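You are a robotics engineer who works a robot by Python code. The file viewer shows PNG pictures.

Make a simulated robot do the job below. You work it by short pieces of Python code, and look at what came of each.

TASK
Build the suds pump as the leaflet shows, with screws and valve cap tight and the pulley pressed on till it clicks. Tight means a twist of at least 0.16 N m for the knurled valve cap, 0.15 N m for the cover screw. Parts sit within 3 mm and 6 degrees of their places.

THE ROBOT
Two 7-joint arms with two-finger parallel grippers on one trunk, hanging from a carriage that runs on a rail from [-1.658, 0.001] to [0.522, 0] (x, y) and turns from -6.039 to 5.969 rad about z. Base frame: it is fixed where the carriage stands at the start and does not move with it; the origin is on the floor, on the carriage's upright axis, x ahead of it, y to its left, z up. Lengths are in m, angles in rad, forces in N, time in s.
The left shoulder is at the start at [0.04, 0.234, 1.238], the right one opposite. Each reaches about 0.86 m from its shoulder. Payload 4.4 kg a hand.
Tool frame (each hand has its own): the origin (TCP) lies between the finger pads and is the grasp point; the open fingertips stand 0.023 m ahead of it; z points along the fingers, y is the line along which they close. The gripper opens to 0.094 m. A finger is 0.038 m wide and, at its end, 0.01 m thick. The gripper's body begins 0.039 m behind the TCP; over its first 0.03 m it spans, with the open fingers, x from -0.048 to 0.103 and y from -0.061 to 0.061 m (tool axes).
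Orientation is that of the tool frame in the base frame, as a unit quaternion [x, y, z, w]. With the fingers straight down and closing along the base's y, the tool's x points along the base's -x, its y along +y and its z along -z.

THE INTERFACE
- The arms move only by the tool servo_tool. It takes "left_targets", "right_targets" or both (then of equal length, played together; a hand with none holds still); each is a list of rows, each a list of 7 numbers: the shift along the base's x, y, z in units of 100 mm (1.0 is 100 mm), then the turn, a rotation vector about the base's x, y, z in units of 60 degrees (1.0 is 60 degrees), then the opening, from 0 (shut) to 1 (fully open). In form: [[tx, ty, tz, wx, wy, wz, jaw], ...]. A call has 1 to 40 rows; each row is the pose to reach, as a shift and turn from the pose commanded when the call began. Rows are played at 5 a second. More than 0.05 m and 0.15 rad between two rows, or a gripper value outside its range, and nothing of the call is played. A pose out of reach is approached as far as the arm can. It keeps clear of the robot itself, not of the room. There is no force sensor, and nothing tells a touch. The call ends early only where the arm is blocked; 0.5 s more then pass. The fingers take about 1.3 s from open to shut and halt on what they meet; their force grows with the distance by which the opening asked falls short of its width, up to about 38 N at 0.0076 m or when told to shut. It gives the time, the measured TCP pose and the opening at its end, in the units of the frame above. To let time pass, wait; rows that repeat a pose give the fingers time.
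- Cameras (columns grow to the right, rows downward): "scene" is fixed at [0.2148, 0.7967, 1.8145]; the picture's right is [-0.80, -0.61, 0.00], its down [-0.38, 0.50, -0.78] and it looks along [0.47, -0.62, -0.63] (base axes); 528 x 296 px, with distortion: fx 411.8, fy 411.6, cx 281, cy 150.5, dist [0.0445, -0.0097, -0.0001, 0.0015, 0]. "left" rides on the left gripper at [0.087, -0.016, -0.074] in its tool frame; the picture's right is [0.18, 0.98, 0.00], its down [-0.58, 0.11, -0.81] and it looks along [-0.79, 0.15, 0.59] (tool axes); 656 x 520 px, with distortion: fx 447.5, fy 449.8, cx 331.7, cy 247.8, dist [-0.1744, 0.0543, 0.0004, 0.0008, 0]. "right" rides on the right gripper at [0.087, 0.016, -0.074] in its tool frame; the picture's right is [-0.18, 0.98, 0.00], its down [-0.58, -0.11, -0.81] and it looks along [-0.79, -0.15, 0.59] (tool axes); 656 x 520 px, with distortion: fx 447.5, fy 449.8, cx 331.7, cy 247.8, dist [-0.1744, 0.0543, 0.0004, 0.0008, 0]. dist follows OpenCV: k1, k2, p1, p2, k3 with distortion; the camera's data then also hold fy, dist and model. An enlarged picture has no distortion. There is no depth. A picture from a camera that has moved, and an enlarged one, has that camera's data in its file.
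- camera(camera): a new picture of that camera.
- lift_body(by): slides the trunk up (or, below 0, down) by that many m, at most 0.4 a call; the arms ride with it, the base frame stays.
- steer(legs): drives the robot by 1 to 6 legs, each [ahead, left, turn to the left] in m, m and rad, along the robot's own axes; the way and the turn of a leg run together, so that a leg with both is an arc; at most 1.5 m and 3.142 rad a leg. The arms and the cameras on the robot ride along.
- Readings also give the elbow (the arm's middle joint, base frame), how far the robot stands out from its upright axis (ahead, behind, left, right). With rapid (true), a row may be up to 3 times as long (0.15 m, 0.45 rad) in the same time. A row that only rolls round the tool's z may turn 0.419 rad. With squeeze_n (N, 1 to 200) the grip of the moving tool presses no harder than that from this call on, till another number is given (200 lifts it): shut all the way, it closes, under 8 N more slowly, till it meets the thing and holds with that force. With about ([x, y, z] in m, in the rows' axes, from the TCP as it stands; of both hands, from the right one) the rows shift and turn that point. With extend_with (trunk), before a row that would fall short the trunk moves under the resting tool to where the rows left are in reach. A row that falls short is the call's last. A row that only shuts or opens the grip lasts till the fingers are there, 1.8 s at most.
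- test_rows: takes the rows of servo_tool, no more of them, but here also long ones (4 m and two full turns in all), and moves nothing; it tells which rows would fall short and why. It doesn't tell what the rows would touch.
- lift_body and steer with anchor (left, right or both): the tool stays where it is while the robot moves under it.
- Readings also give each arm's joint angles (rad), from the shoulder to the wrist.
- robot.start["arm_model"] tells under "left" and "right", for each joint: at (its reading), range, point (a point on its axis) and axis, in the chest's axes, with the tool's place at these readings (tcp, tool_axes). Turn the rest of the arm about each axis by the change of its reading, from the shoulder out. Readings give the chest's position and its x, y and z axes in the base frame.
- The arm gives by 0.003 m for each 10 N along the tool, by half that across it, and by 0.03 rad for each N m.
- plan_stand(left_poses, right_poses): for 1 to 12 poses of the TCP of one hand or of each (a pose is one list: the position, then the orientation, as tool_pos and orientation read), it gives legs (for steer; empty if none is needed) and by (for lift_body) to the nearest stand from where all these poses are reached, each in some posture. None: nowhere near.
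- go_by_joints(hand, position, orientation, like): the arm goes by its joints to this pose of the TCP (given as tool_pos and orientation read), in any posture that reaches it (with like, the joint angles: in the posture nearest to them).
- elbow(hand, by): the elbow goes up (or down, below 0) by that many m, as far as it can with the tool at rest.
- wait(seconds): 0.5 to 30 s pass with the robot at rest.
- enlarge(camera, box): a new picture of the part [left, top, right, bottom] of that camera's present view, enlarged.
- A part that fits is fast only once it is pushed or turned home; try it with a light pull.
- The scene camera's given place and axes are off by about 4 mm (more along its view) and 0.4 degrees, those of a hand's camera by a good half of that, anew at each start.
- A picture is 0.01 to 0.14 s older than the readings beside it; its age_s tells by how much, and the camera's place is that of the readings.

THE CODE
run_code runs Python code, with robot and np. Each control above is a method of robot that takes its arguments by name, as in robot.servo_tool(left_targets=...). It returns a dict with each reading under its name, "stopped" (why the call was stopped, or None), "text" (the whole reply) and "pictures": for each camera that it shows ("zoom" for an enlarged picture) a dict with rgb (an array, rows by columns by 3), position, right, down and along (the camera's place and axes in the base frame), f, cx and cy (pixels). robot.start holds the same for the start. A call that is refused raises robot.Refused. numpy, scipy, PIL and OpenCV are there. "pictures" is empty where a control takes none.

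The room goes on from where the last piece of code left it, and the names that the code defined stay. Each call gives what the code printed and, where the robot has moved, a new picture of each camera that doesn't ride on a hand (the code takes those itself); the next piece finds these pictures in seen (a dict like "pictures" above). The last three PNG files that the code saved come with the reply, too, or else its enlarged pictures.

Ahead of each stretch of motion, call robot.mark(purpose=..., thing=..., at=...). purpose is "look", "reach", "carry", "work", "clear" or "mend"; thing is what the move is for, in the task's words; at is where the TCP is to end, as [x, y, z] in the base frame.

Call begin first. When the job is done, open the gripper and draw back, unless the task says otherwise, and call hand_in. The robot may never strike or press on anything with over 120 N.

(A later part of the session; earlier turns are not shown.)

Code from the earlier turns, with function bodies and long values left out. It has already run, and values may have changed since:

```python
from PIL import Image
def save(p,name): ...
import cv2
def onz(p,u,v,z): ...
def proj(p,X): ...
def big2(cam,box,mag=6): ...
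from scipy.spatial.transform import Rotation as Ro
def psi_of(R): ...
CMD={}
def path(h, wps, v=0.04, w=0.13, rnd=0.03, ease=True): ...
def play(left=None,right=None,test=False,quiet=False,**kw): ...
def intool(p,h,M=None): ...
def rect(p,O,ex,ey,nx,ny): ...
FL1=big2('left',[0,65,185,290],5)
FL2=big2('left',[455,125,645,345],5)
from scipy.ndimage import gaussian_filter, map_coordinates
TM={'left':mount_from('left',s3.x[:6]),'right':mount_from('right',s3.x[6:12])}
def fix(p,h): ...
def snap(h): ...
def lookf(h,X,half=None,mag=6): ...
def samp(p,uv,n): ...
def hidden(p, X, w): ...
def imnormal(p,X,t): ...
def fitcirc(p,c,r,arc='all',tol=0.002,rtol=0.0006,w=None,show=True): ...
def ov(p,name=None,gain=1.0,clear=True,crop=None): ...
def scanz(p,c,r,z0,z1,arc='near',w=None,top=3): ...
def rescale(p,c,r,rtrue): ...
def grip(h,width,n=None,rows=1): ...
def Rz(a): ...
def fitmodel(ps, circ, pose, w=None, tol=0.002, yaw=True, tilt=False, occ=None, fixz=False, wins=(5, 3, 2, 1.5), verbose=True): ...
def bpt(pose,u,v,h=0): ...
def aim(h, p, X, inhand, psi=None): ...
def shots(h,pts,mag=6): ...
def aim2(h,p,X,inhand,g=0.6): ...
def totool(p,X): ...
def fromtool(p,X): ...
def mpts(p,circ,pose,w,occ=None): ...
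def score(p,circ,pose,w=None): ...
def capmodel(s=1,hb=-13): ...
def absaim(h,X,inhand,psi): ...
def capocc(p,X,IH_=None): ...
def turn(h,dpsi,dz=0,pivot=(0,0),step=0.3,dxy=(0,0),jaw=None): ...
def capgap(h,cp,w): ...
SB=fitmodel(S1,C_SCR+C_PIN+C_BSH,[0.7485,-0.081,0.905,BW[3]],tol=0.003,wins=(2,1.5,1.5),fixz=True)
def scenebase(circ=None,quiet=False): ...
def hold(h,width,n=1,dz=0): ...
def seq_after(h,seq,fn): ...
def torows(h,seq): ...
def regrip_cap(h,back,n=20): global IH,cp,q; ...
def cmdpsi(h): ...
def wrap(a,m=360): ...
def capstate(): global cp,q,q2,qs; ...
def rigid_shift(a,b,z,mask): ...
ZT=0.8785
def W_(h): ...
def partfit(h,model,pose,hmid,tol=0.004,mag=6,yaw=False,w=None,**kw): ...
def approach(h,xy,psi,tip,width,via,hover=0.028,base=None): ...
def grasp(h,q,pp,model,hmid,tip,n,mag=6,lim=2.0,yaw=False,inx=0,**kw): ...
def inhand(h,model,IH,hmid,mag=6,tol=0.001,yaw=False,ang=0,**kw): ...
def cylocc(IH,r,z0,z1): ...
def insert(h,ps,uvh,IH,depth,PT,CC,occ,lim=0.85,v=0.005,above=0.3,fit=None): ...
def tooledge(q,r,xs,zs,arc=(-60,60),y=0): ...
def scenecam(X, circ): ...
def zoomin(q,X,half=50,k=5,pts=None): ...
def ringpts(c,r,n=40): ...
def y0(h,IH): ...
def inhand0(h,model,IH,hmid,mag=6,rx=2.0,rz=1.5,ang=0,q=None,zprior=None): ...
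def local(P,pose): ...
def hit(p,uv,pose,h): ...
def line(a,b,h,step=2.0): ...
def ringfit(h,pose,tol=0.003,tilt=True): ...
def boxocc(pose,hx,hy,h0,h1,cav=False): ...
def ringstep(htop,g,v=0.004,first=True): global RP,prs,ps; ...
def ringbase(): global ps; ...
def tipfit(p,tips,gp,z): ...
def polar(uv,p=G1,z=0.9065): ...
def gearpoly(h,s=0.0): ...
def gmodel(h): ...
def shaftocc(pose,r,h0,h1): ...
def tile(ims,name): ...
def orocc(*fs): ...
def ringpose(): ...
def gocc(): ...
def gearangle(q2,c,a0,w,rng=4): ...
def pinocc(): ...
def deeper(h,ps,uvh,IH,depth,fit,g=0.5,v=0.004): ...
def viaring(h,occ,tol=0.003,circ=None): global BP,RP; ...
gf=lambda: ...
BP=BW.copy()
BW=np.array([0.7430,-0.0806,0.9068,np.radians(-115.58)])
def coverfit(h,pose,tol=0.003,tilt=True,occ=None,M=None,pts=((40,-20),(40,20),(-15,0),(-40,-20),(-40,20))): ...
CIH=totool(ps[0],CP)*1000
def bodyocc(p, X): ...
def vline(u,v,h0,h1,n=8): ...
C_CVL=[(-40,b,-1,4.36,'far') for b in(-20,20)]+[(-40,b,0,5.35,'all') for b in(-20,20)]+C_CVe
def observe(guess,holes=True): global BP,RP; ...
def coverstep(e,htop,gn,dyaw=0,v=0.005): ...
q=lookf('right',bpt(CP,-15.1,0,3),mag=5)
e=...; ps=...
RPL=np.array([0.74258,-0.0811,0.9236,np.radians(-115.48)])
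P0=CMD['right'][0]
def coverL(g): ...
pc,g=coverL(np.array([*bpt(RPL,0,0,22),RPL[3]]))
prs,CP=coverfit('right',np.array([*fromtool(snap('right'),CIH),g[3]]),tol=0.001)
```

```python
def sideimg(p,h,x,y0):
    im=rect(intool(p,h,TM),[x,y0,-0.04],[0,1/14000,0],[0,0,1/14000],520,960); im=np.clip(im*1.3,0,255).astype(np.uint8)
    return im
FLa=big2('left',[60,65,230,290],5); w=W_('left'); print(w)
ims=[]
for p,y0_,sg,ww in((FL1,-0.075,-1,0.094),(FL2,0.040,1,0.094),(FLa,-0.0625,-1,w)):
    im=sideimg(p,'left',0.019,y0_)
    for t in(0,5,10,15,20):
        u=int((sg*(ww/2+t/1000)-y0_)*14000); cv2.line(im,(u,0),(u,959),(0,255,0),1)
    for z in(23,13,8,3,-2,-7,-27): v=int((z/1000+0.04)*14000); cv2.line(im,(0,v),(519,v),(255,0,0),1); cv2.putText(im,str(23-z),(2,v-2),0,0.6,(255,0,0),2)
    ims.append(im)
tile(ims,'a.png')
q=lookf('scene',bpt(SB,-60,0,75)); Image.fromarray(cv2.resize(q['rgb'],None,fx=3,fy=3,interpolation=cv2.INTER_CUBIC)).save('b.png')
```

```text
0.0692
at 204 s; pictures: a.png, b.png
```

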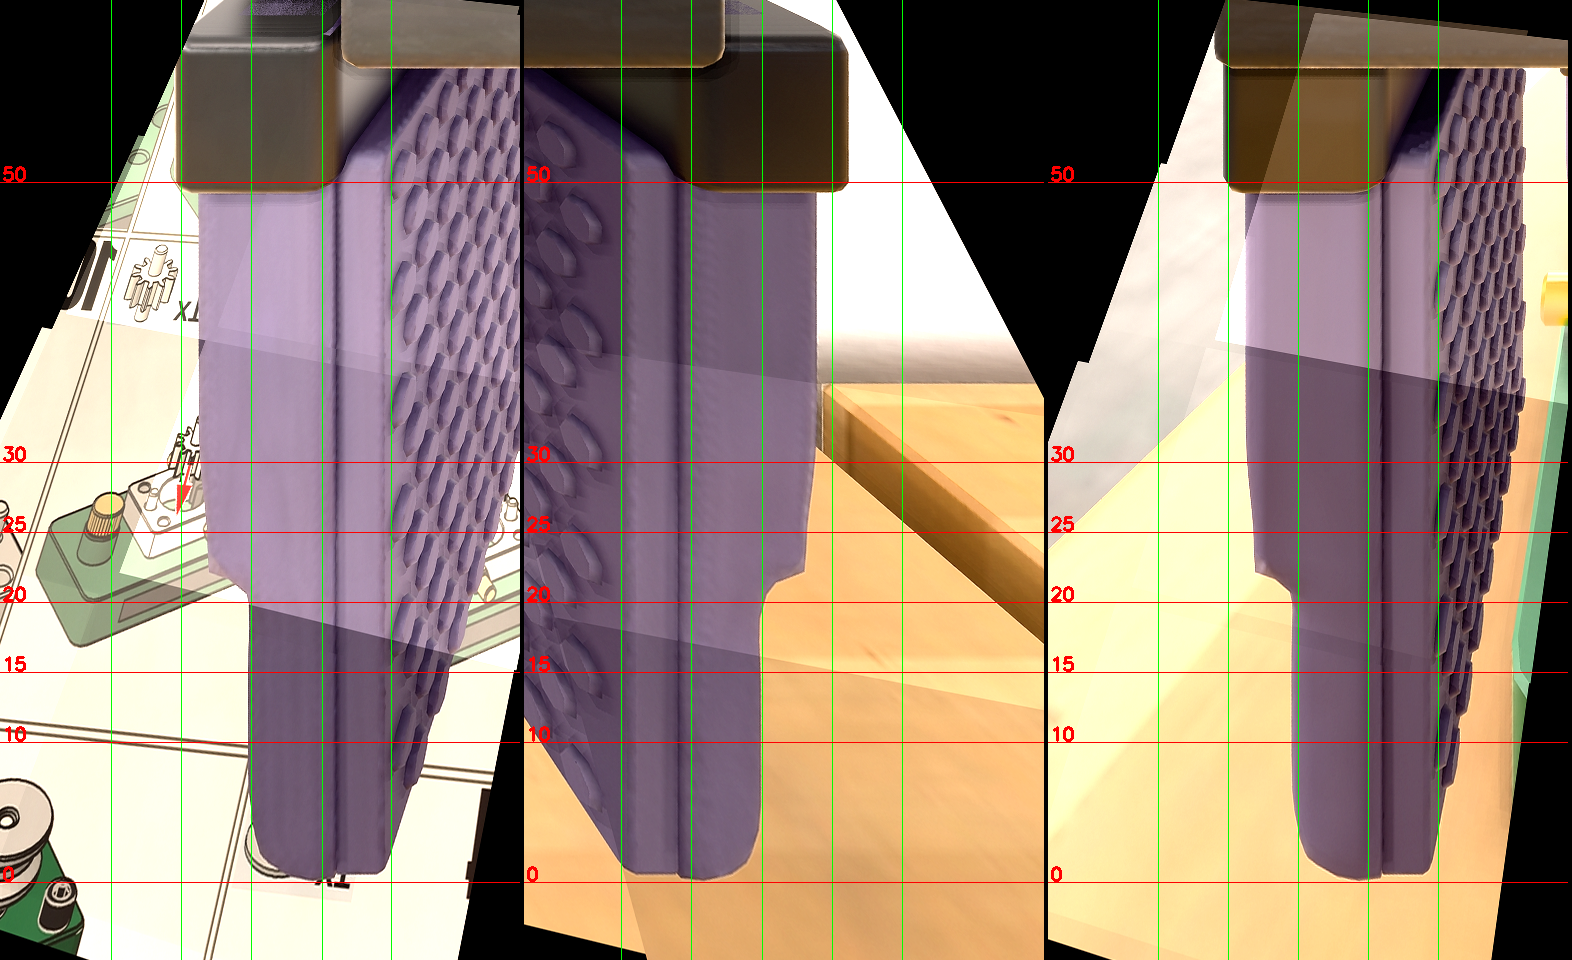

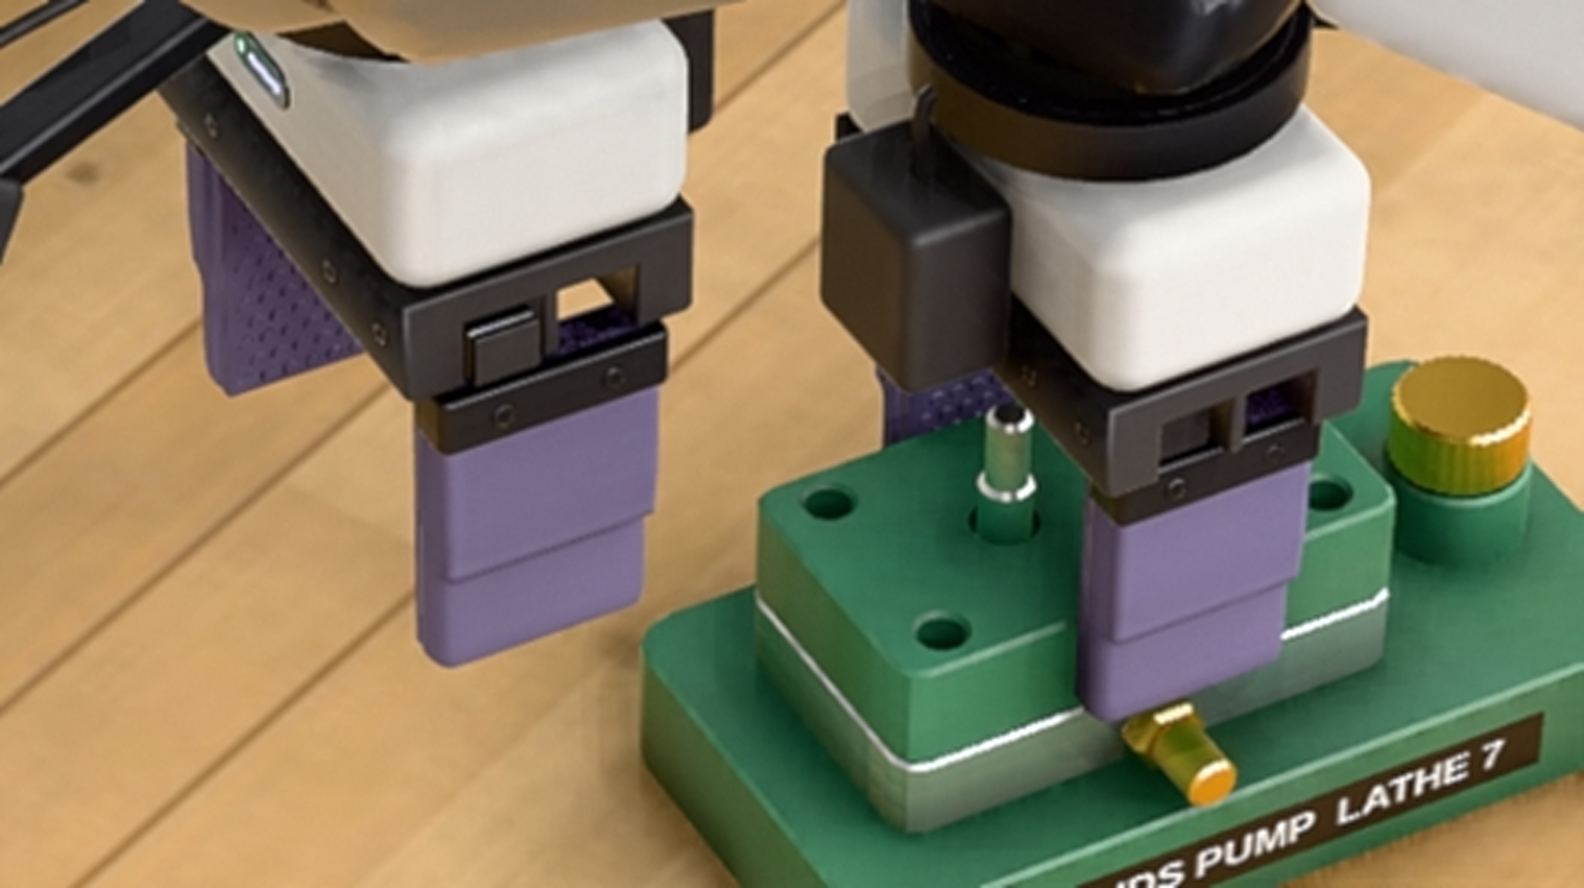

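```python
robot.mark(purpose='clear',thing='cover',at=[0.743,-0.081,1.01])
r=play(right=hold('right',0.072,1,dz=0.0005))
pc,g=coverL(g)
robot.mark(purpose='reach',thing='cover screw',at=[0.702,0.184,0.948])
P0=CMD['right'][0]
sr=path('right',[(P0+[0,0,0.06],None,None),((0.80,-0.20,1.025),40,0.05),((0.93,-0.395,0.99),0,0.036)])
tg=absaim('left',[0.7025,0.184,ZT],[0,0,23+46],55)+[0,0,0.03]
sl=path('left',[(tg+[0.015,-0.02,0.035],35,0.035),(tg,55,0.028)])
play(left=sl,right=sr,test=True); r=play(left=sl,right=sr)
K1=lookf('left',[[0.7025,0.184,0.88],[0.7025,0.184,0.93]],half=35); tile([np.clip(K1['rgb']*2.0,0,255).astype(np.uint8),snap('left')['rgb'],snap('right')['rgb']],'a.png')
```

```text
right t 204.6 at [ 0.7425 -0.0813  0.9488] err mm [-0.02  0.62 -0.91] psi 64.65 tilt [-0.14  0.05] w 0.0717 q [0.585, 0.56, -1.559, 2.115, 0.593, -1.564, 0.426]
fit [742.84 -81.15 945.95] yaw -115.43 res 0.18 n 292
cover on ring [-0.07  0.25 22.35] 0.04986020402787972
every row is in reach
left t 210.6 at [0.7027 0.1858 0.9772] err mm [ 1.63  1.18 -1.01] psi 55.03 tilt [ 0.02 -0.01] w 0.0293 q [0.372, 0.88, -1.382, 2.361, 0.513, -1.545, 2.381]
right t 210.6 at [ 0.93   -0.394   0.9894] err mm [ 0.04  1.03 -0.64] psi 0.17 tilt [ 0.07 -0.18] w 0.0369 q [0.635, 1.079, -1.105, 1.735, 1.094, -1.267, 0.625]
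at 211 s; pictures: scene, a.png
```

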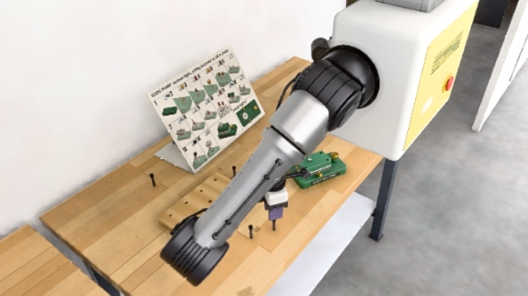

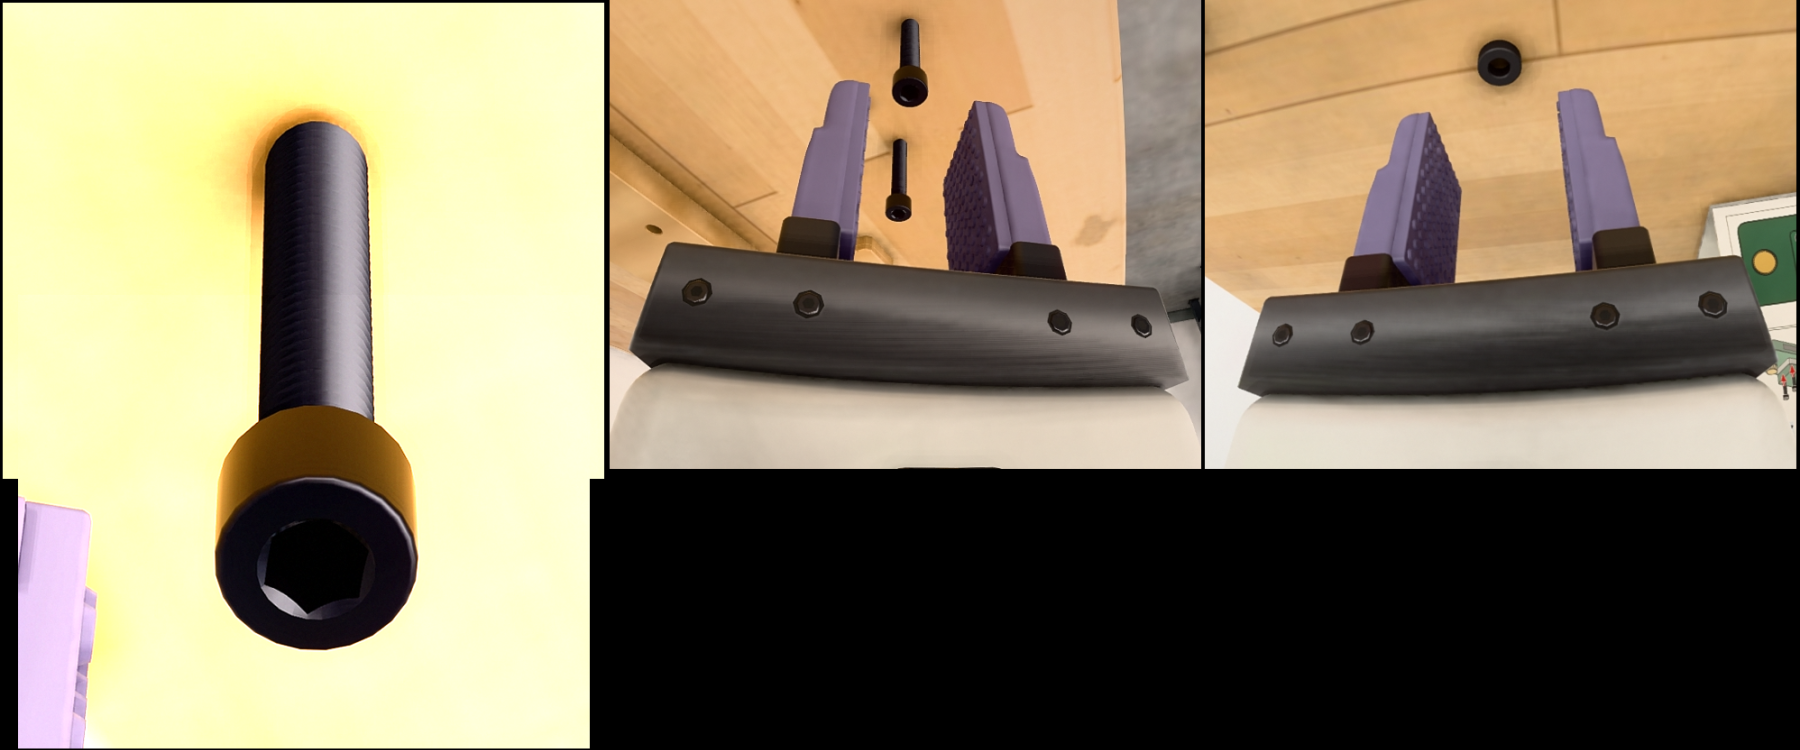

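```python
k=1800/(K1['rgb'].shape[1]+656*2+12); print(K1['rgb'].shape,k)
c,rr,e=fitcirc(K1,onz(K1,317/k,563/k,0.9295),0.00645,arc=(70,290),tol=0.0006,rtol=0.0002); print(c,rr,e); c=rescale(K1,c,rr,0.00646); print(c,totool(K1,c)*1000)
rel_=lambda L:[(round(float(z-c[2])*1000,2),s) for z,s in L]
print('near edges r6.46',rel_(scanz(K1,c,0.00646,c[2]-0.010,c[2]+0.002,(-60,60),top=4)))
print('top r6',rel_(scanz(K1,c,0.0060,c[2]-0.001,c[2]+0.002,(-60,60),top=3)))
print('socket r3.7',[(r_,rel_(scanz(K1,c,r_/1000,c[2]-0.001,c[2]+0.002,(120,240),top=1))) for r_ in(3.5,3.6,3.7,3.8)])
print('tip',rel_(scanz(K1,c,0.00398,c[2]-0.058,c[2]-0.045,(-60,60),top=3)))
ov(K1,'a.png',gain=2.5)
```

```text
(832, 672, 3) 0.9018036072144289
[0.7029 0.1853 0.9295] 0.00653484456798651 0.2772707247645815
[0.7025 0.1844 0.9309] [ 1.3148 -0.5906 46.2838]
near edges r6.46 [(-7.62, 0.74), (0.22, 0.574), (0.44, 0.526), (0.86, 0.508)]
top r6 [(-0.56, 0.591), (0.08, 0.582), (-0.3, 0.388)]
socket r3.7 [(3.5, [(0.88, 0.62)]), (3.6, [(0.72, 0.652)]), (3.7, [(0.56, 0.674)]), (3.8, [(0.4, 0.681)])]
tip [(-49.56, 0.628), (-50.94, 0.248), (-50.98, 0.247)]
at 211 s; pictures: a.png
```

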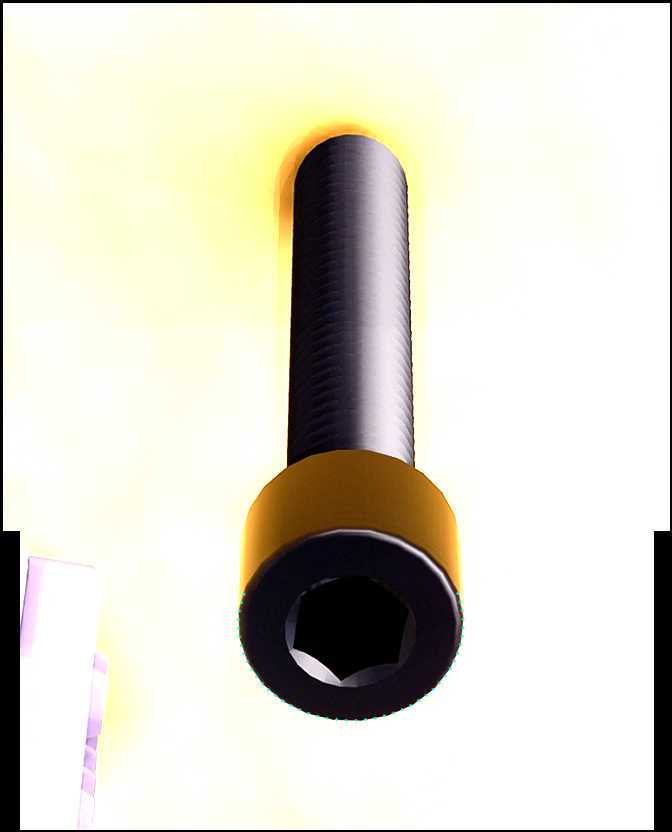

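```python
C_SW=[(0,0,-0.4,6.46,(70,290)),(0,0,-8,6.46,(-60,60)),(0,0,0,3.8,(120,240)),(0,0,-49.96,3.98,(-60,60))]
def pick_screw(q,sp):
    tg=aim('left',q,sp[:3],[0,0,16.8]); P0=CMD['left'][0]
    play(left=path('left',[((tg[0],tg[1],P0[2]-0.012),None,None),(tg,None,0.022)],v=0.014),quiet=True)
    q,sp=partfit('left',C_SW,sp,-22,tol=0.002,mag=4); e=totool(q,sp)*1000; a=ov(q,gain=1.8)
    if not(abs(e[0])<1.6 and abs(e[1])<1.3 and 14.5<e[2]<18.6):
        print('correcting'); play(left=path('left',[(aim2('left',q,sp[:3],[0,0,16.8],0.7),None,None)]),quiet=True)
        q,sp=partfit('left',C_SW,sp,-22,tol=0.002,mag=4); e=totool(q,sp)*1000; a=ov(q,gain=1.8)
        assert abs(e[0])<2 and abs(e[1])<1.6 and 14.3<e[2]<19
    grip('left',0,20)
    IH,q=inhand0('left',C_SW[:3],[e[0],0,e[2]],-4,mag=6); b=ov(q,gain=1.8)
    IT,q=inhand0('left',C_SW[3:],IH,-48,mag=6,rx=2.5,rz=0.0); tile([a,b,ov(q,gain=1.8)],'a.png'); return IH,IT
q,sp=partfit('left',C_SW,[0.7025,0.1844,0.9313,0],-22,tol=0.001,mag=4)
IH,IT=pick_screw(q,sp)
```

```text
fit [702.48 184.35 931.3 ] yaw -0.00 res 0.16 n 90
  in tool [ 1.32 -0.6  45.89] score 0.82
fit [702.04 183.26 930.23] yaw -0.00 res 0.21 n 80
  in tool [-0.56  0.04 17.3 ] score 0.80
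left t 213.1 at [0.7019 0.1827 0.9475] err mm [ 1.01 -0.45 -1.59] psi 55.06 tilt [-0.02  0.09] w 0.0117 q [0.358, 0.859, -1.414, 2.279, 0.478, -1.48, 2.372]
  in hand [-1.04  0.   17.5 ] score 0.60
  in hand [-1.03  0.   17.7 ] score 0.44
at 213 s; pictures: scene, a.png
```

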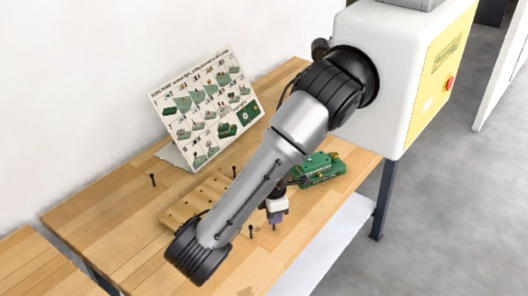

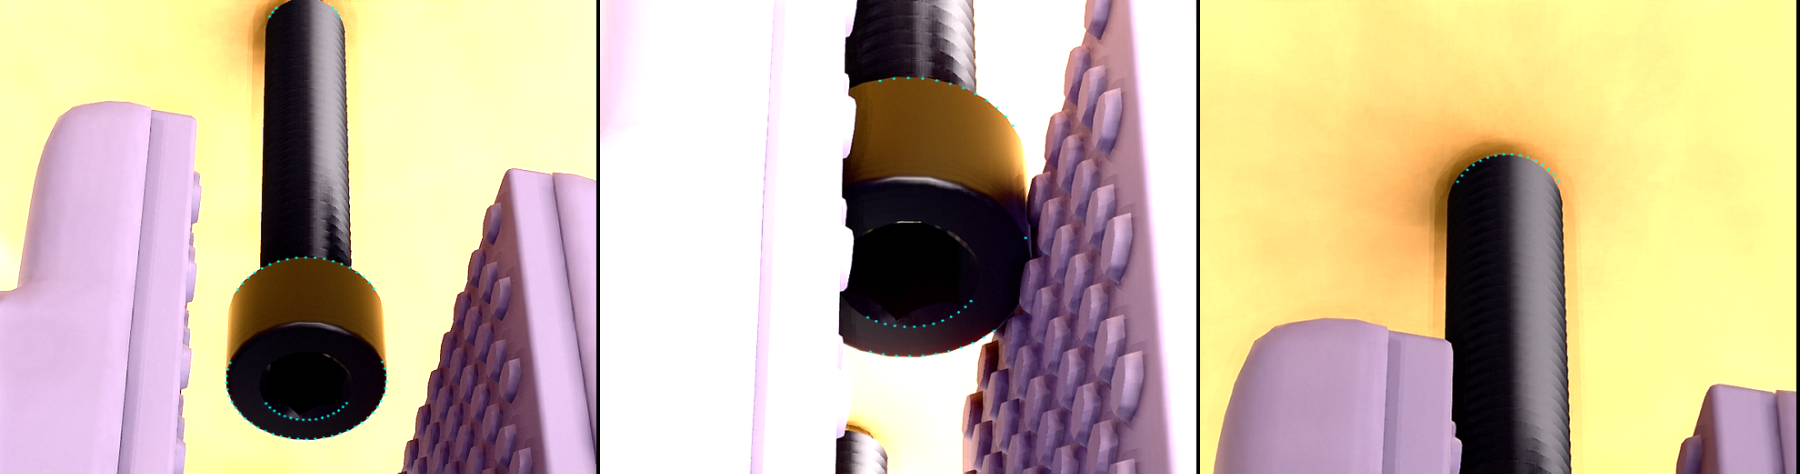

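```python
CW=np.array([*bpt(BW,0.05,0.3,38.6),BW[3]+np.radians(0.1)])
C_CVe2=[line((-51,-22),(-51,22),0),line((51,-22),(51,22),0),line((-45,-28),(45,-28),0),line((-45,28),(45,28),0)]
DONE=[]
def covermodel():
    M=[(-15.1,0,0,6.44,(-100,100))]+C_CVe2
    for a in(-40,40):
        for b in(-20,20):
            if (a,b) not in DONE: M+=[(a,b,-1,4.36,'far'),(a,b,0,5.35,'all')]
    return M
def viacover(h,occ=None,tol=0.003,pts=None):
    global BP
    M=covermodel(); pts=pts or [(a,b) for a in(-42,42) for b in(-20,20)]+[(-15,0)]
    os_=[shaftocc(np.array([*bpt(BP,-15.1,0),0]),5,0,26),bodyocc]+[shaftocc(np.array([*bpt(BP,a,b),0]),6.5,0,8) for a,b in DONE]+([occ] if occ else []); oc=orocc(*os_)
    prs=shots(h,[bpt(BP,*a) for a in pts],mag=5); res=[]
    y0_=BP.copy(); y0_[2]=CW[2]; cam=prs[0]['position']; d=(y0_[:3]-cam)/np.linalg.norm(y0_[:3]-cam)
    for dz in(-0.002,0,0.002):
        g=fitmodel(prs,M,y0_+[*(d*dz),0],w=W_(h),tol=tol,occ=oc,fixz=True,wins=(4,),verbose=False); g=fitmodel(prs,M,g,w=W_(h),tol=0,occ=oc,wins=(4,3,2,1.5),verbose=False)
        sc=[]
        for p in prs:
            X,T,_=mpts(p,M,g,W_(h),oc)
            if len(X)>3: R=Rz(g[3]); uv,n=imnormal(p,g[:3]+X@R.T,T@R.T); sc.append(np.sqrt(samp(p,uv,n)))
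        res.append((np.concatenate(sc).mean(),g))
    for p in prs: p['_ov']=[]
    BP=fitmodel(prs,M,max(res,key=lambda a:a[0])[1],w=W_(h),tol=0,occ=oc,wins=(1.5,)); return prs
def screwocc(IH): return orocc(cylocc(IH+[0,0,8],6.5,0,8),cylocc(IH+[0,0,52],4,0,44))
HOLE=(40,-20); PSI0=58
robot.mark(purpose='carry',thing='cover screw',at=[float(x) for x in bpt(CW,*HOLE,31)])
P0=CMD['left'][0]; tip=np.array([IT[0],0,IH[2]+51.5]); tg=absaim('left',bpt(CW,*HOLE,4),tip,PSI0)
sq=path('left',[(P0+[0,-0.002,0.03],None,None),((0.705,0.05,1.025),PSI0,None),(tg+[0,0.008,0.016],None,None),(tg,None,None)])
play(left=sq,test=True); r=play(left=sq)
IH,q=inhand0('left',C_SW[:3],IH,-4,mag=6); IT,q=inhand0('left',C_SW[3:],IH,-48,mag=6,rx=2.5,rz=0.0); tip=np.array([IT[0]+0.6*(IT[2]-IH[2]),0,IH[2]+51.5])
BP=CW.copy(); prs=viacover('left',screwocc(IH)); print(totool(prs[0],bpt(BP,*HOLE))*1000-tip)
tile([ov(q,gain=1.3)]+[ov(p) for p in prs[-3:-1]],'a.png'); save(snap('left'),'b.png')
```

```text
every row is in reach
left t 215.6 at [ 0.707  -0.1092  1.0169] err mm [ 0.92 -0.62 -2.19] psi 58.00 tilt [-0.07  0.11] w 0.0117 q [0.466, 0.0, -1.438, 1.932, 0.501, -1.951, 2.637]
  in hand [-1.06  0.   17.61] score 0.60
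  in hand [-1.12  0.   17.81] score 0.60
fit [743.41 -80.83 944.6 ] yaw -115.36 res 0.16 n 358
[-0.2444 -0.7994  3.2045]
at 216 s; pictures: scene, a.png, b.png
```

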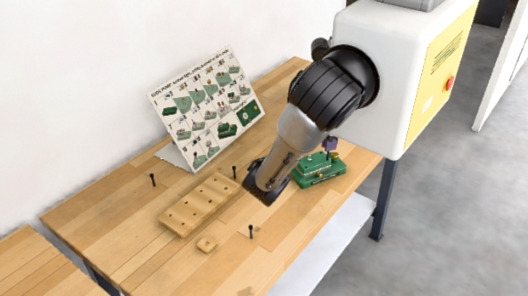

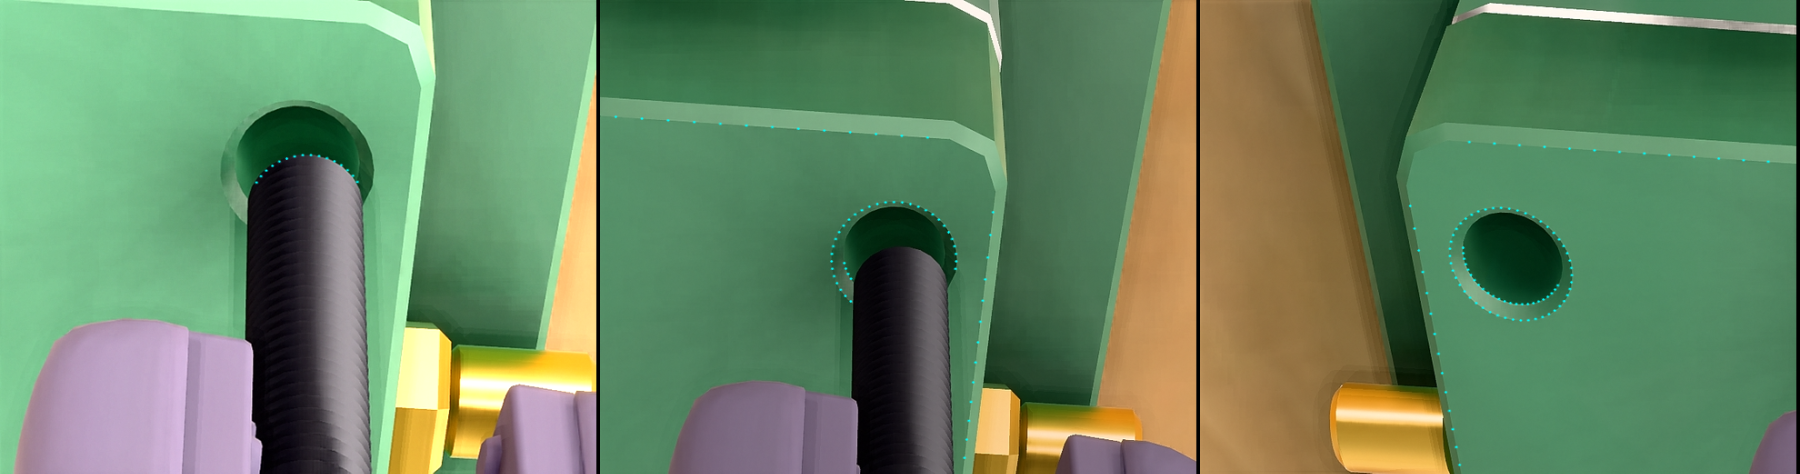

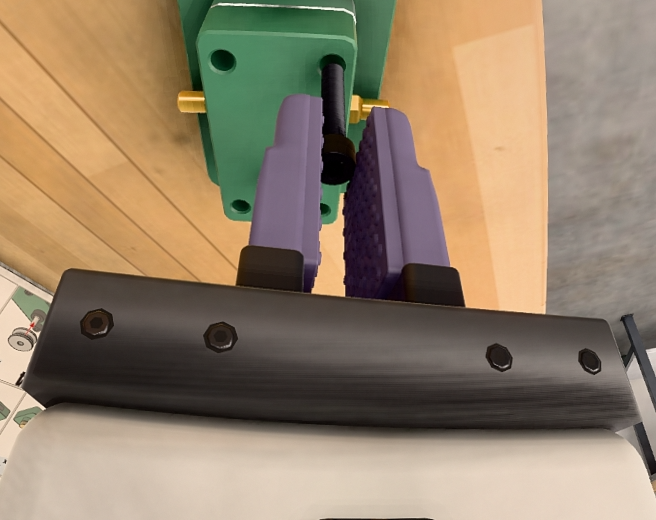

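```python
gf=lambda: viacover('left',screwocc(IH))
ps,e=insert('left',prs,(*HOLE,0),tip,30,None,None,None,lim=0.8,fit=gf,v=0.008)
IH2,q=inhand0('left',C_SW[:3],IH,-4,mag=6)
assert e[2]<-27
ps,e=deeper('left',ps,(*HOLE,0),tip,41,gf)
IH2,q=inhand0('left',C_SW[:3],IH,-4,mag=6); print('head underside over cover',local(fromtool(q,IH2),BP)-[*HOLE,8])
tile([ov(q,gain=1.5),ov(ps[-3]),ov(ps[-2])],'a.png')
```

```text
fit [742.22 -82.09 944.49] yaw -115.22 res 0.17 n 363
  at mouth, error [ 0.77 -0.62  1.61]
fit [742.58 -80.92 944.47] yaw -115.34 res 0.19 n 362
  at mouth, error [ 0.21 -0.34  0.26]
left t 218.2 at [ 0.7079 -0.1093  0.9828] err mm [ 1.    0.3  -1.86] psi 57.96 tilt [-0.09  0.02] w 0.0117 q [0.454, 0.021, -1.471, 1.857, 0.473, -1.854, 2.616]
fit [743.69 -80.63 944.13] yaw -115.42 res 0.18 n 281
  inserted, error [ -0.29   0.09 -30.47] wanted -30
  in hand [-0.64  0.   17.14] score 0.57
left t 219.1 at [ 0.7057 -0.1105  0.9756] err mm [-1.26 -1.    1.51] psi 58.00 tilt [-0.29  0.11] w 0.0117 q [0.447, 0.023, -1.475, 1.838, 0.466, -1.833, 2.608]
fit [741.99 -81.97 944.91] yaw -115.27 res 0.21 n 145
  inserted, error [ -0.37  -0.67 -38.43] wanted -41
  in hand [-1.73  0.   17.54] score 0.58
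head underside over cover [-0.4405 -0.5548  5.1443]
at 219 s; pictures: scene, a.png
```

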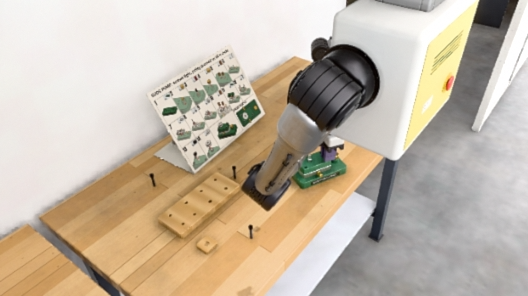

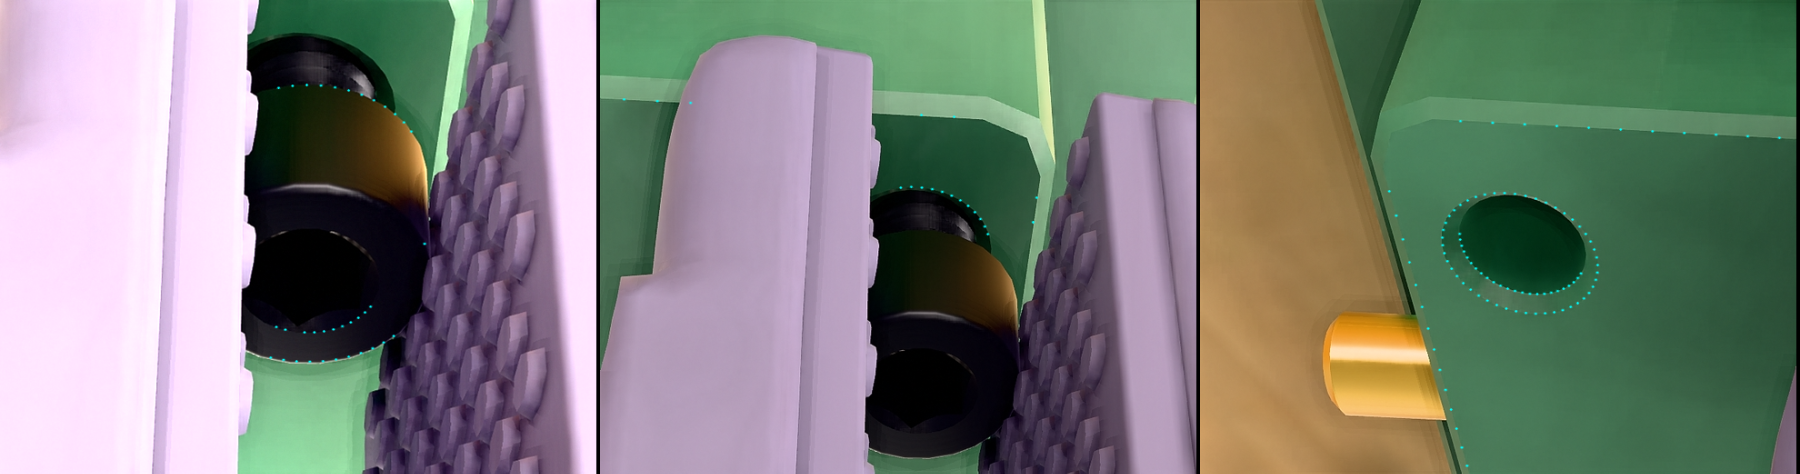

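```python
def hexmodel(af=3.05,rt=3.8):
    th=np.radians(np.array([k*60+d for k in range(6) for d in np.arange(-26,27,4)])); tk=np.radians(np.repeat(np.arange(6)*60,14))
    r=af/np.cos(th-tk); return np.stack([r*np.cos(th),r*np.sin(th),-(rt-r)],1)/1000,np.stack([-np.sin(tk),np.cos(tk),0*tk],1)
def hexangle(q,c,w):
    X,T=hexmodel(); out=[]; d=q['position']-c; az=np.arctan2(d[1],d[0])
    g=q['rgb'].astype(np.float32).sum(2); g=cv2.GaussianBlur(g,(0,0),1.2)
    for a in np.arange(0,60,0.5):
        R=Rz(np.radians(a)); Y=X@R.T; k=np.cos(np.arctan2(Y[:,1],Y[:,0])-az)<-0.35; Y=c+Y[k]; k2=~hidden(q,Y,w)
        uv,n=imnormal(q,Y[k2],(T@R.T)[k][k2]); f=lambda P:map_coordinates(g,[P[:,1],P[:,0]],order=1)
        cen=proj(q,c); sg=np.sign(((uv-cen)*n).sum(1))[:,None]
        out.append((np.mean(np.tanh((f(uv+2.5*n*sg)-f(uv-2.5*n*sg))/8)),a,uv))
    s,a,uv=max(out,key=lambda x:x[0]); q.setdefault('_ov',[]).append(uv[::2]); return a,s
def screwstate(IHg,closed=True):
    global IH,q,prs
    if closed: IH,q=inhand0('left',C_SW[:3],IHg,-4,mag=6); c=fromtool(q,IH)
    else:
        raw=snap('left'); q,sp=partfit('left',C_SW[:3],[*fromtool(raw,IHg),0],-4,tol=0.002,mag=6); c=sp[:3]; IH=totool(q,c)*1000
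    prs=viacover('left',screwocc(IH)); e=local(c,BP)-[*HOLE,8]
    # slide along the view ray onto the hole's axis
    cam=local(q['position'],BP)-[*HOLE,8]; d=e-cam; s=-(cam[:2]@d[:2])/(d[:2]@d[:2]); gap2=(cam+d*s)[2]
    a,s=hexangle(q,c,W_('left'))
    print('  gap %.2f (on axis %.2f)'%(e[2],gap2),'off',np.round(e[:2],2),'hex %.1f (%.2f) in tool %.1f'%(a,s,(a-psi_of(q['toolR']))%60),'lag %.2f'%wrap(psi_of(q['toolR'])-cmdpsi('left')))
    return gap2,a
g0,a0=screwstate(IH2); a=ov(q,gain=4)
robot.mark(purpose='work',thing='cover screw',at=[float(x) for x in bpt(CW,*HOLE,25)])
r=play(left=turn('left',-330,dz=0.0003,pivot=(-1.3,0),step=0.38))
g1,a1=screwstate(IH); tile([a,ov(q,gain=4),snap('left')['rgb']],'a.png')
```

```text
in hand [-1.71  0.   17.53] score 0.57
fit [741.98 -81.99 944.93] yaw -115.28 res 0.17 n 140
  gap 5.14 (on axis 5.64) off [-0.44 -0.55] hex 27.5 (0.91) in tool 29.5 lag 0.00
left t 222.9 at [ 0.7085 -0.1098  0.9744] err mm [ 0.91 -0.12  0.04] psi 87.98 tilt [-0.07  0.14] w 0.0117 q [1.225, -0.197, -2.194, 1.834, 1.063, -1.169, -2.501]
  in hand [-1.69  0.   16.6 ] score 0.59
fit [744.19 -81.3  945.92] yaw -115.70 res 0.19 n 290
  gap 3.92 (on axis 4.58) off [-0.43 -0.52] hex 1.5 (0.93) in tool 33.5 lag -0.02
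at 223 s; pictures: scene, a.png
```

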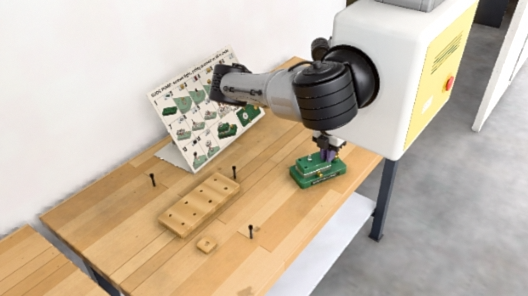

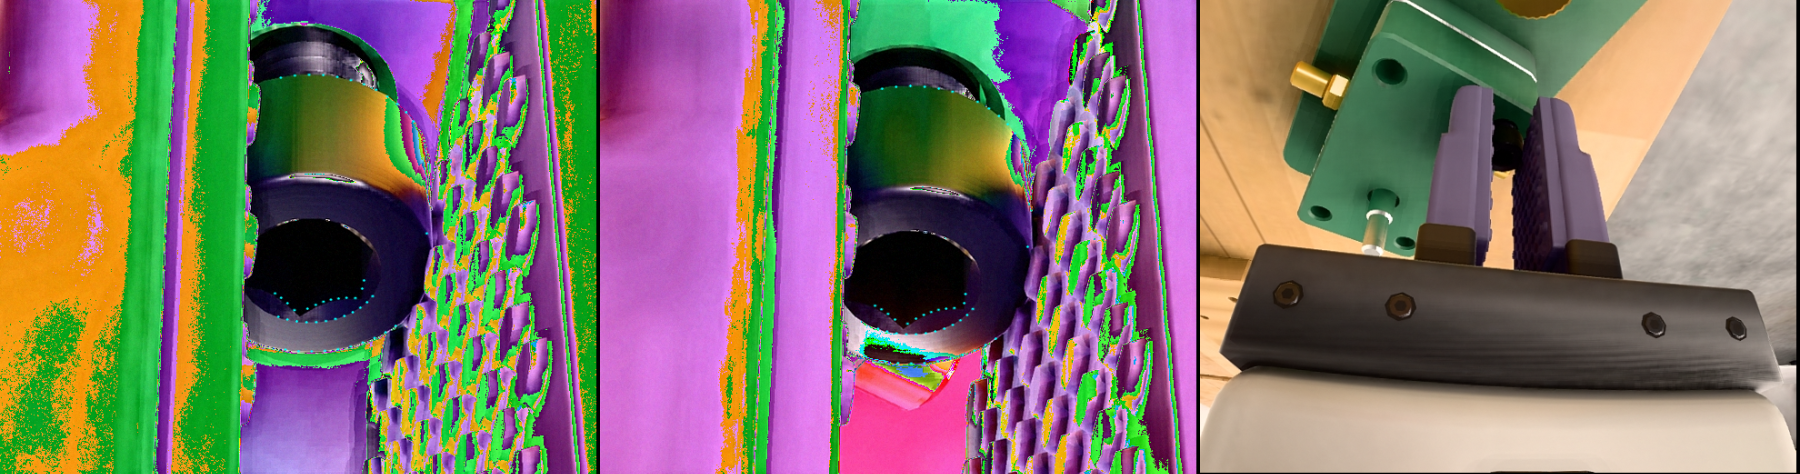

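```python
def ov(p,name=None,gain=1.0,clear=True,crop=None):
    im=np.clip(p['rgb']*float(gain),0,255).astype(np.uint8).copy()
    for pts in p.get('_ov',[]):
        for u,v in np.atleast_2d(pts): cv2.circle(im,(int(u*16),int(v*16)),12,(0,255,255),-1,cv2.LINE_AA,4)
    if clear: p['_ov']=[]
    if name: Image.fromarray(im).save(name)
    return im
def rewind(back,ztop=17.2,lift=0.0,n=20,wo=0.020):
    global IH
    h='left'; d=CMD[h][1]@np.array([IH[0]*0.8,0,0])/1000; dz=-(IH[2]-ztop)/1000*0.7
    sq=hold(h,wo if lift==0 else 0.0175,1)
    if lift:
        sq=seq_after(h,sq,lambda:[(CMD[h][0]+[0,0,lift],CMD[h][1],0.0165/0.094)])
        sq=seq_after(h,sq,lambda:turn(h,back,dxy=d[:2],dz=dz,step=0.41))
        sq=seq_after(h,sq,lambda:[(CMD[h][0]-[0,0,lift*0.3],CMD[h][1],wo/0.094),(CMD[h][0]-[0,0,lift],CMD[h][1],wo/0.094)])
    else: sq=seq_after(h,sq,lambda:turn(h,back,dxy=d[:2],dz=dz,step=0.41))
    play(left=sq,quiet=True)
    raw=snap(h); q,sp=partfit(h,C_SW[:3],[*fromtool(raw,[0,0,ztop]),0],-4,tol=0.0025,mag=6,verbose=False); e=totool(q,sp)*1000
    a,s=hexangle(q,sp[:3],W_(h)); print('  open: hex %.1f (%.2f)'%(a,s))
    if not(np.hypot(e[0],e[1])<2.8 and abs(e[2]-ztop)<2.5 and score(q,C_SW[:3],sp,W_(h))>0.4): ov(q,'a.png',gain=2); raise RuntimeError('check')
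    d=CMD[h][1]@np.array([e[0]*0.6,e[1]*0.6,(e[2]-ztop)*0.6])/1000
    play(left=[(CMD[h][0]+d,CMD[h][1],0.016/0.094),(CMD[h][0]+d,CMD[h][1],0.0)],squeeze_n=n,quiet=True)
    IH,q=inhand0(h,C_SW[:3],[e[0]*0.4,0,ztop],-4,mag=6); return a
gap=3.92
for k in range(3):
    rewind(330); play(left=turn('left',-330,dz=-0.00115,pivot=(IH[0]*0.8,0),step=0.38)); g1,a1=screwstate(IH)
tile([ov(q,gain=2.5),snap('left')['rgb']],'a.png')
```

```text
in tool [-0.47  0.65 16.39] score 0.60
  open: hex 2.0 (0.90)
  in hand [-0.63  0.   16.52] score 0.56
left t 231.9 at [ 0.7085 -0.1085  0.9732] err mm [ 0.77 -0.53 -0.99] psi 87.73 tilt [-0.07  0.03] w 0.0121 q [1.182, -0.168, -2.161, 1.834, 1.031, -1.215, -2.531]
  in hand [-0.67  0.   16.33] score 0.58
fit [743.98 -80.53 945.51] yaw -115.40 res 0.30 n 313
  gap 3.33 (on axis 3.67) off [-0.15 -0.37] hex 39.5 (0.77) in tool 11.8 lag -0.27
  in tool [ 1.33 -0.06 17.16] score 0.59
  open: hex 42.0 (0.88)
  in hand [-0.48  0.   17.38] score 0.54
left t 240.7 at [ 0.7077 -0.1083  0.9715] err mm [ 0.15 -0.16 -2.14] psi 87.80 tilt [-0.23  0.16] w 0.0121 q [1.197, -0.176, -2.175, 1.834, 1.045, -1.196, -2.522]
  in hand [-0.39  0.   17.11] score 0.57
fit [743.17 -81.   944.57] yaw -115.67 res 0.19 n 310
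  gap 1.81 (on axis 2.34) off [-0.35 -0.39] hex 8.0 (0.61) in tool 40.2 lag -0.20
  in tool [ 0.31 -0.49 16.98] score 0.57
  open: hex 10.0 (0.85)
  in hand [-0.96  0.   17.39] score 0.54
left t 250.4 at [ 0.7078 -0.1084  0.9723] err mm [-0.23 -0.09 -0.41] psi 87.66 tilt [-0.19  0.01] w 0.0123 q [1.204, -0.183, -2.185, 1.829, 1.049, -1.18, -2.52]
  in hand [-0.87  0.   17.38] score 0.54
fit [743.36 -80.53 946.16] yaw -115.60 res 0.19 n 287
  gap 0.73 (on axis 1.23) off [-0.31 -0.39] hex 49.5 (0.56) in tool 21.8 lag -0.34
at 250 s; pictures: scene, a.png
```

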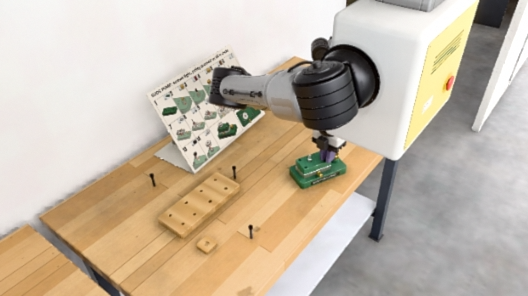

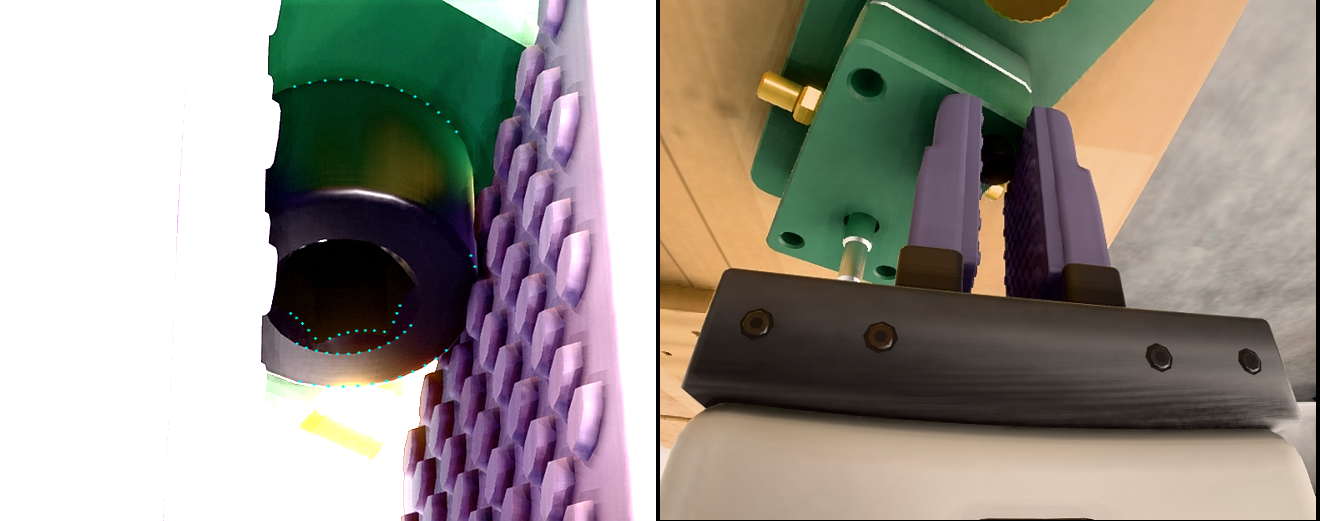

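```python
def quickhex():
    global IH,q
    IH,q=inhand0('left',C_SW[:3],IH,-4,mag=6,rx=1.5,rz=1.0); a,s=hexangle(q,fromtool(q,IH),W_('left')); lag=wrap(psi_of(q['toolR'])-cmdpsi('left'))
    print('  hex %.1f (%.2f) lag %.2f psi %.1f'%(a,s,lag,cmdpsi('left'))); return a
a0=rewind(330,n=38)
play(left=turn('left',-175,dz=-0.0005,pivot=(IH[0]*0.8,0),step=0.38),quiet=True); a1=quickhex(); print('slip',wrap(a1-(a0-175),60))
ims=[ov(q,gain=2.5)]
for k in range(3):
    a0=a1; play(left=turn('left',-45,dz=-0.0001,pivot=(IH[0]*0.8,0),step=0.25),quiet=True); a1=quickhex(); t=wrap(a0-a1-22,60)+22; print('screw turned',t); ims.append(ov(q,gain=2.5))
    if t<25: break
tile(ims[-3:],'a.png')
```

```text
in tool [ 1.02  0.19 18.32] score 0.57
  open: hex 48.0 (0.88)
  in hand [-0.05  0.   18.33] score 0.51
  in hand [ 0.75  0.   18.74] score 0.56
  hex 14.0 (0.92) lag -0.23 psi -117.0
slip 21.0
  in hand [-0.95  0.   18.19] score 0.54
  hex 7.5 (0.96) lag 0.02 psi -162.0
screw turned 6.5
at 260 s; pictures: scene, a.png
```

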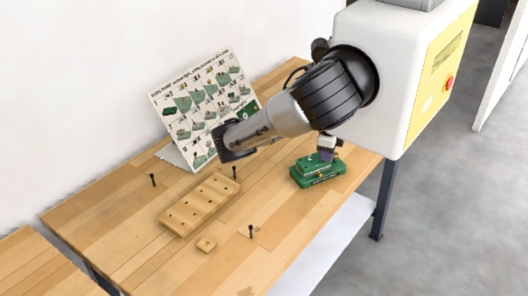

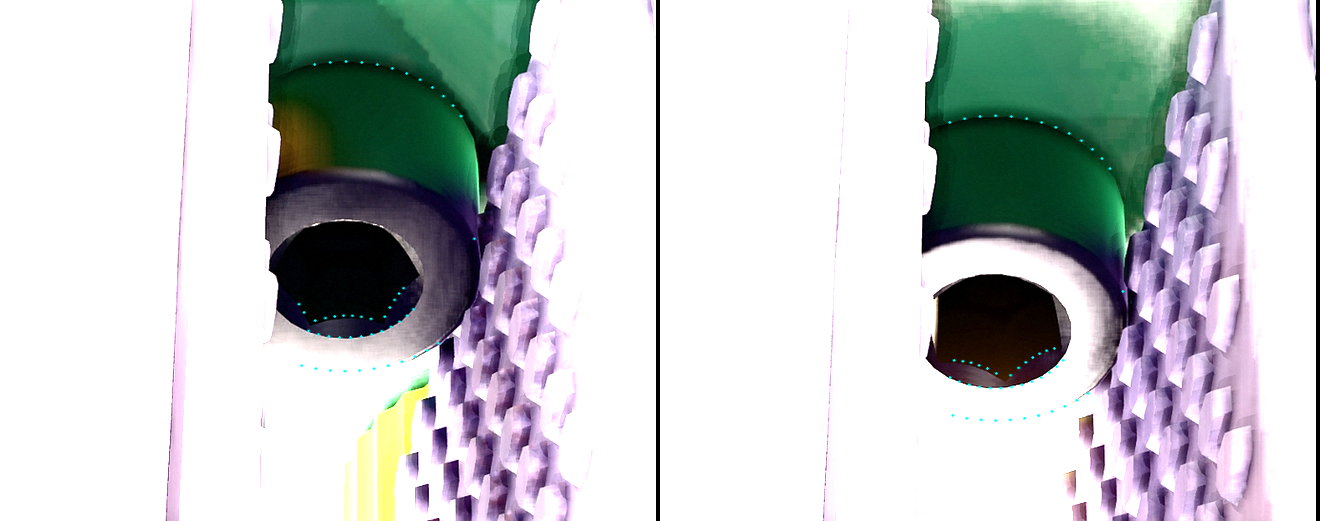

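```python
def toolyaw():
    # yaw of the cover in the tool frame, from the pictures alone
    global BP
    prs=viacover('left',screwocc(IH),pts=[(a,b) for a in(-42,0,42) for b in(-22,22)]+[(-15,0)])
    oc=orocc(screwocc(IH),bodyocc,shaftocc(np.array([*bpt(BP,-15.1,0),0]),5,0,26))
    return wrap(np.degrees(BP[3])-psi_of(prs[0]['toolR'])),prs
g,a0=screwstate(IH)
r=play(left=turn('left',-40,pivot=(IH[0]*0.8,0),step=0.25)); print(r['left_orientation'],Ro.from_quat(r['left_orientation']).as_matrix()[:2,0],cmdpsi('left'))
a1=quickhex(); print('screw turned',wrap(a0-a1-20,60)+20)
ya,prs=toolyaw(); refA=snap('left'); BIGA=fix(big2('left',[0,0,656,300],2),'left')
r=grip('left',0.02)
yb,prs2=toolyaw(); refB=snap('left'); BIGB=fix(big2('left',[0,0,656,300],2),'left'); print('spring-back',wrap(yb-ya))
tile([refA['rgb'],refB['rgb']],'a.png')
```

```text
in hand [-1.31  0.   18.56] score 0.57
fit [742.57 -81.29 945.27] yaw -115.00 res 0.17 n 94
  gap -0.62 (on axis -0.69) off [-0.45 -0.51] hex 8.5 (0.97) in tool 50.5 lag 0.02
left t 261.1 at [ 0.7081 -0.1083  0.9718] err mm [0.7  0.   0.55] psi 157.96 tilt [0.08 0.15] w 0.0107 q [0.993, -0.065, -1.99, 1.833, 0.909, -1.417, -1.445]
[0.982, -0.19, 0.001, -0.003] [ 0.9278 -0.373 ] 158.00000000000003
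  in hand [-0.77  0.   18.65] score 0.60
  hex 5.5 (0.99) lag -0.04 psi 158.0
screw turned 3.0
fit [743.86 -81.46 945.19] yaw -115.02 res 0.34 n 243
left t 262.0 at [ 0.7066 -0.1085  0.9717] err mm [-0.81 -0.18  0.4 ] psi 157.97 tilt [0.14 0.32] w 0.0206 q [0.991, -0.066, -1.991, 1.829, 0.908, -1.417, -1.447]
fit [742.52 -80.99 946.79] yaw -115.16 res 0.31 n 245
spring-back -0.15313527409125527
at 262 s; pictures: scene, a.png
```

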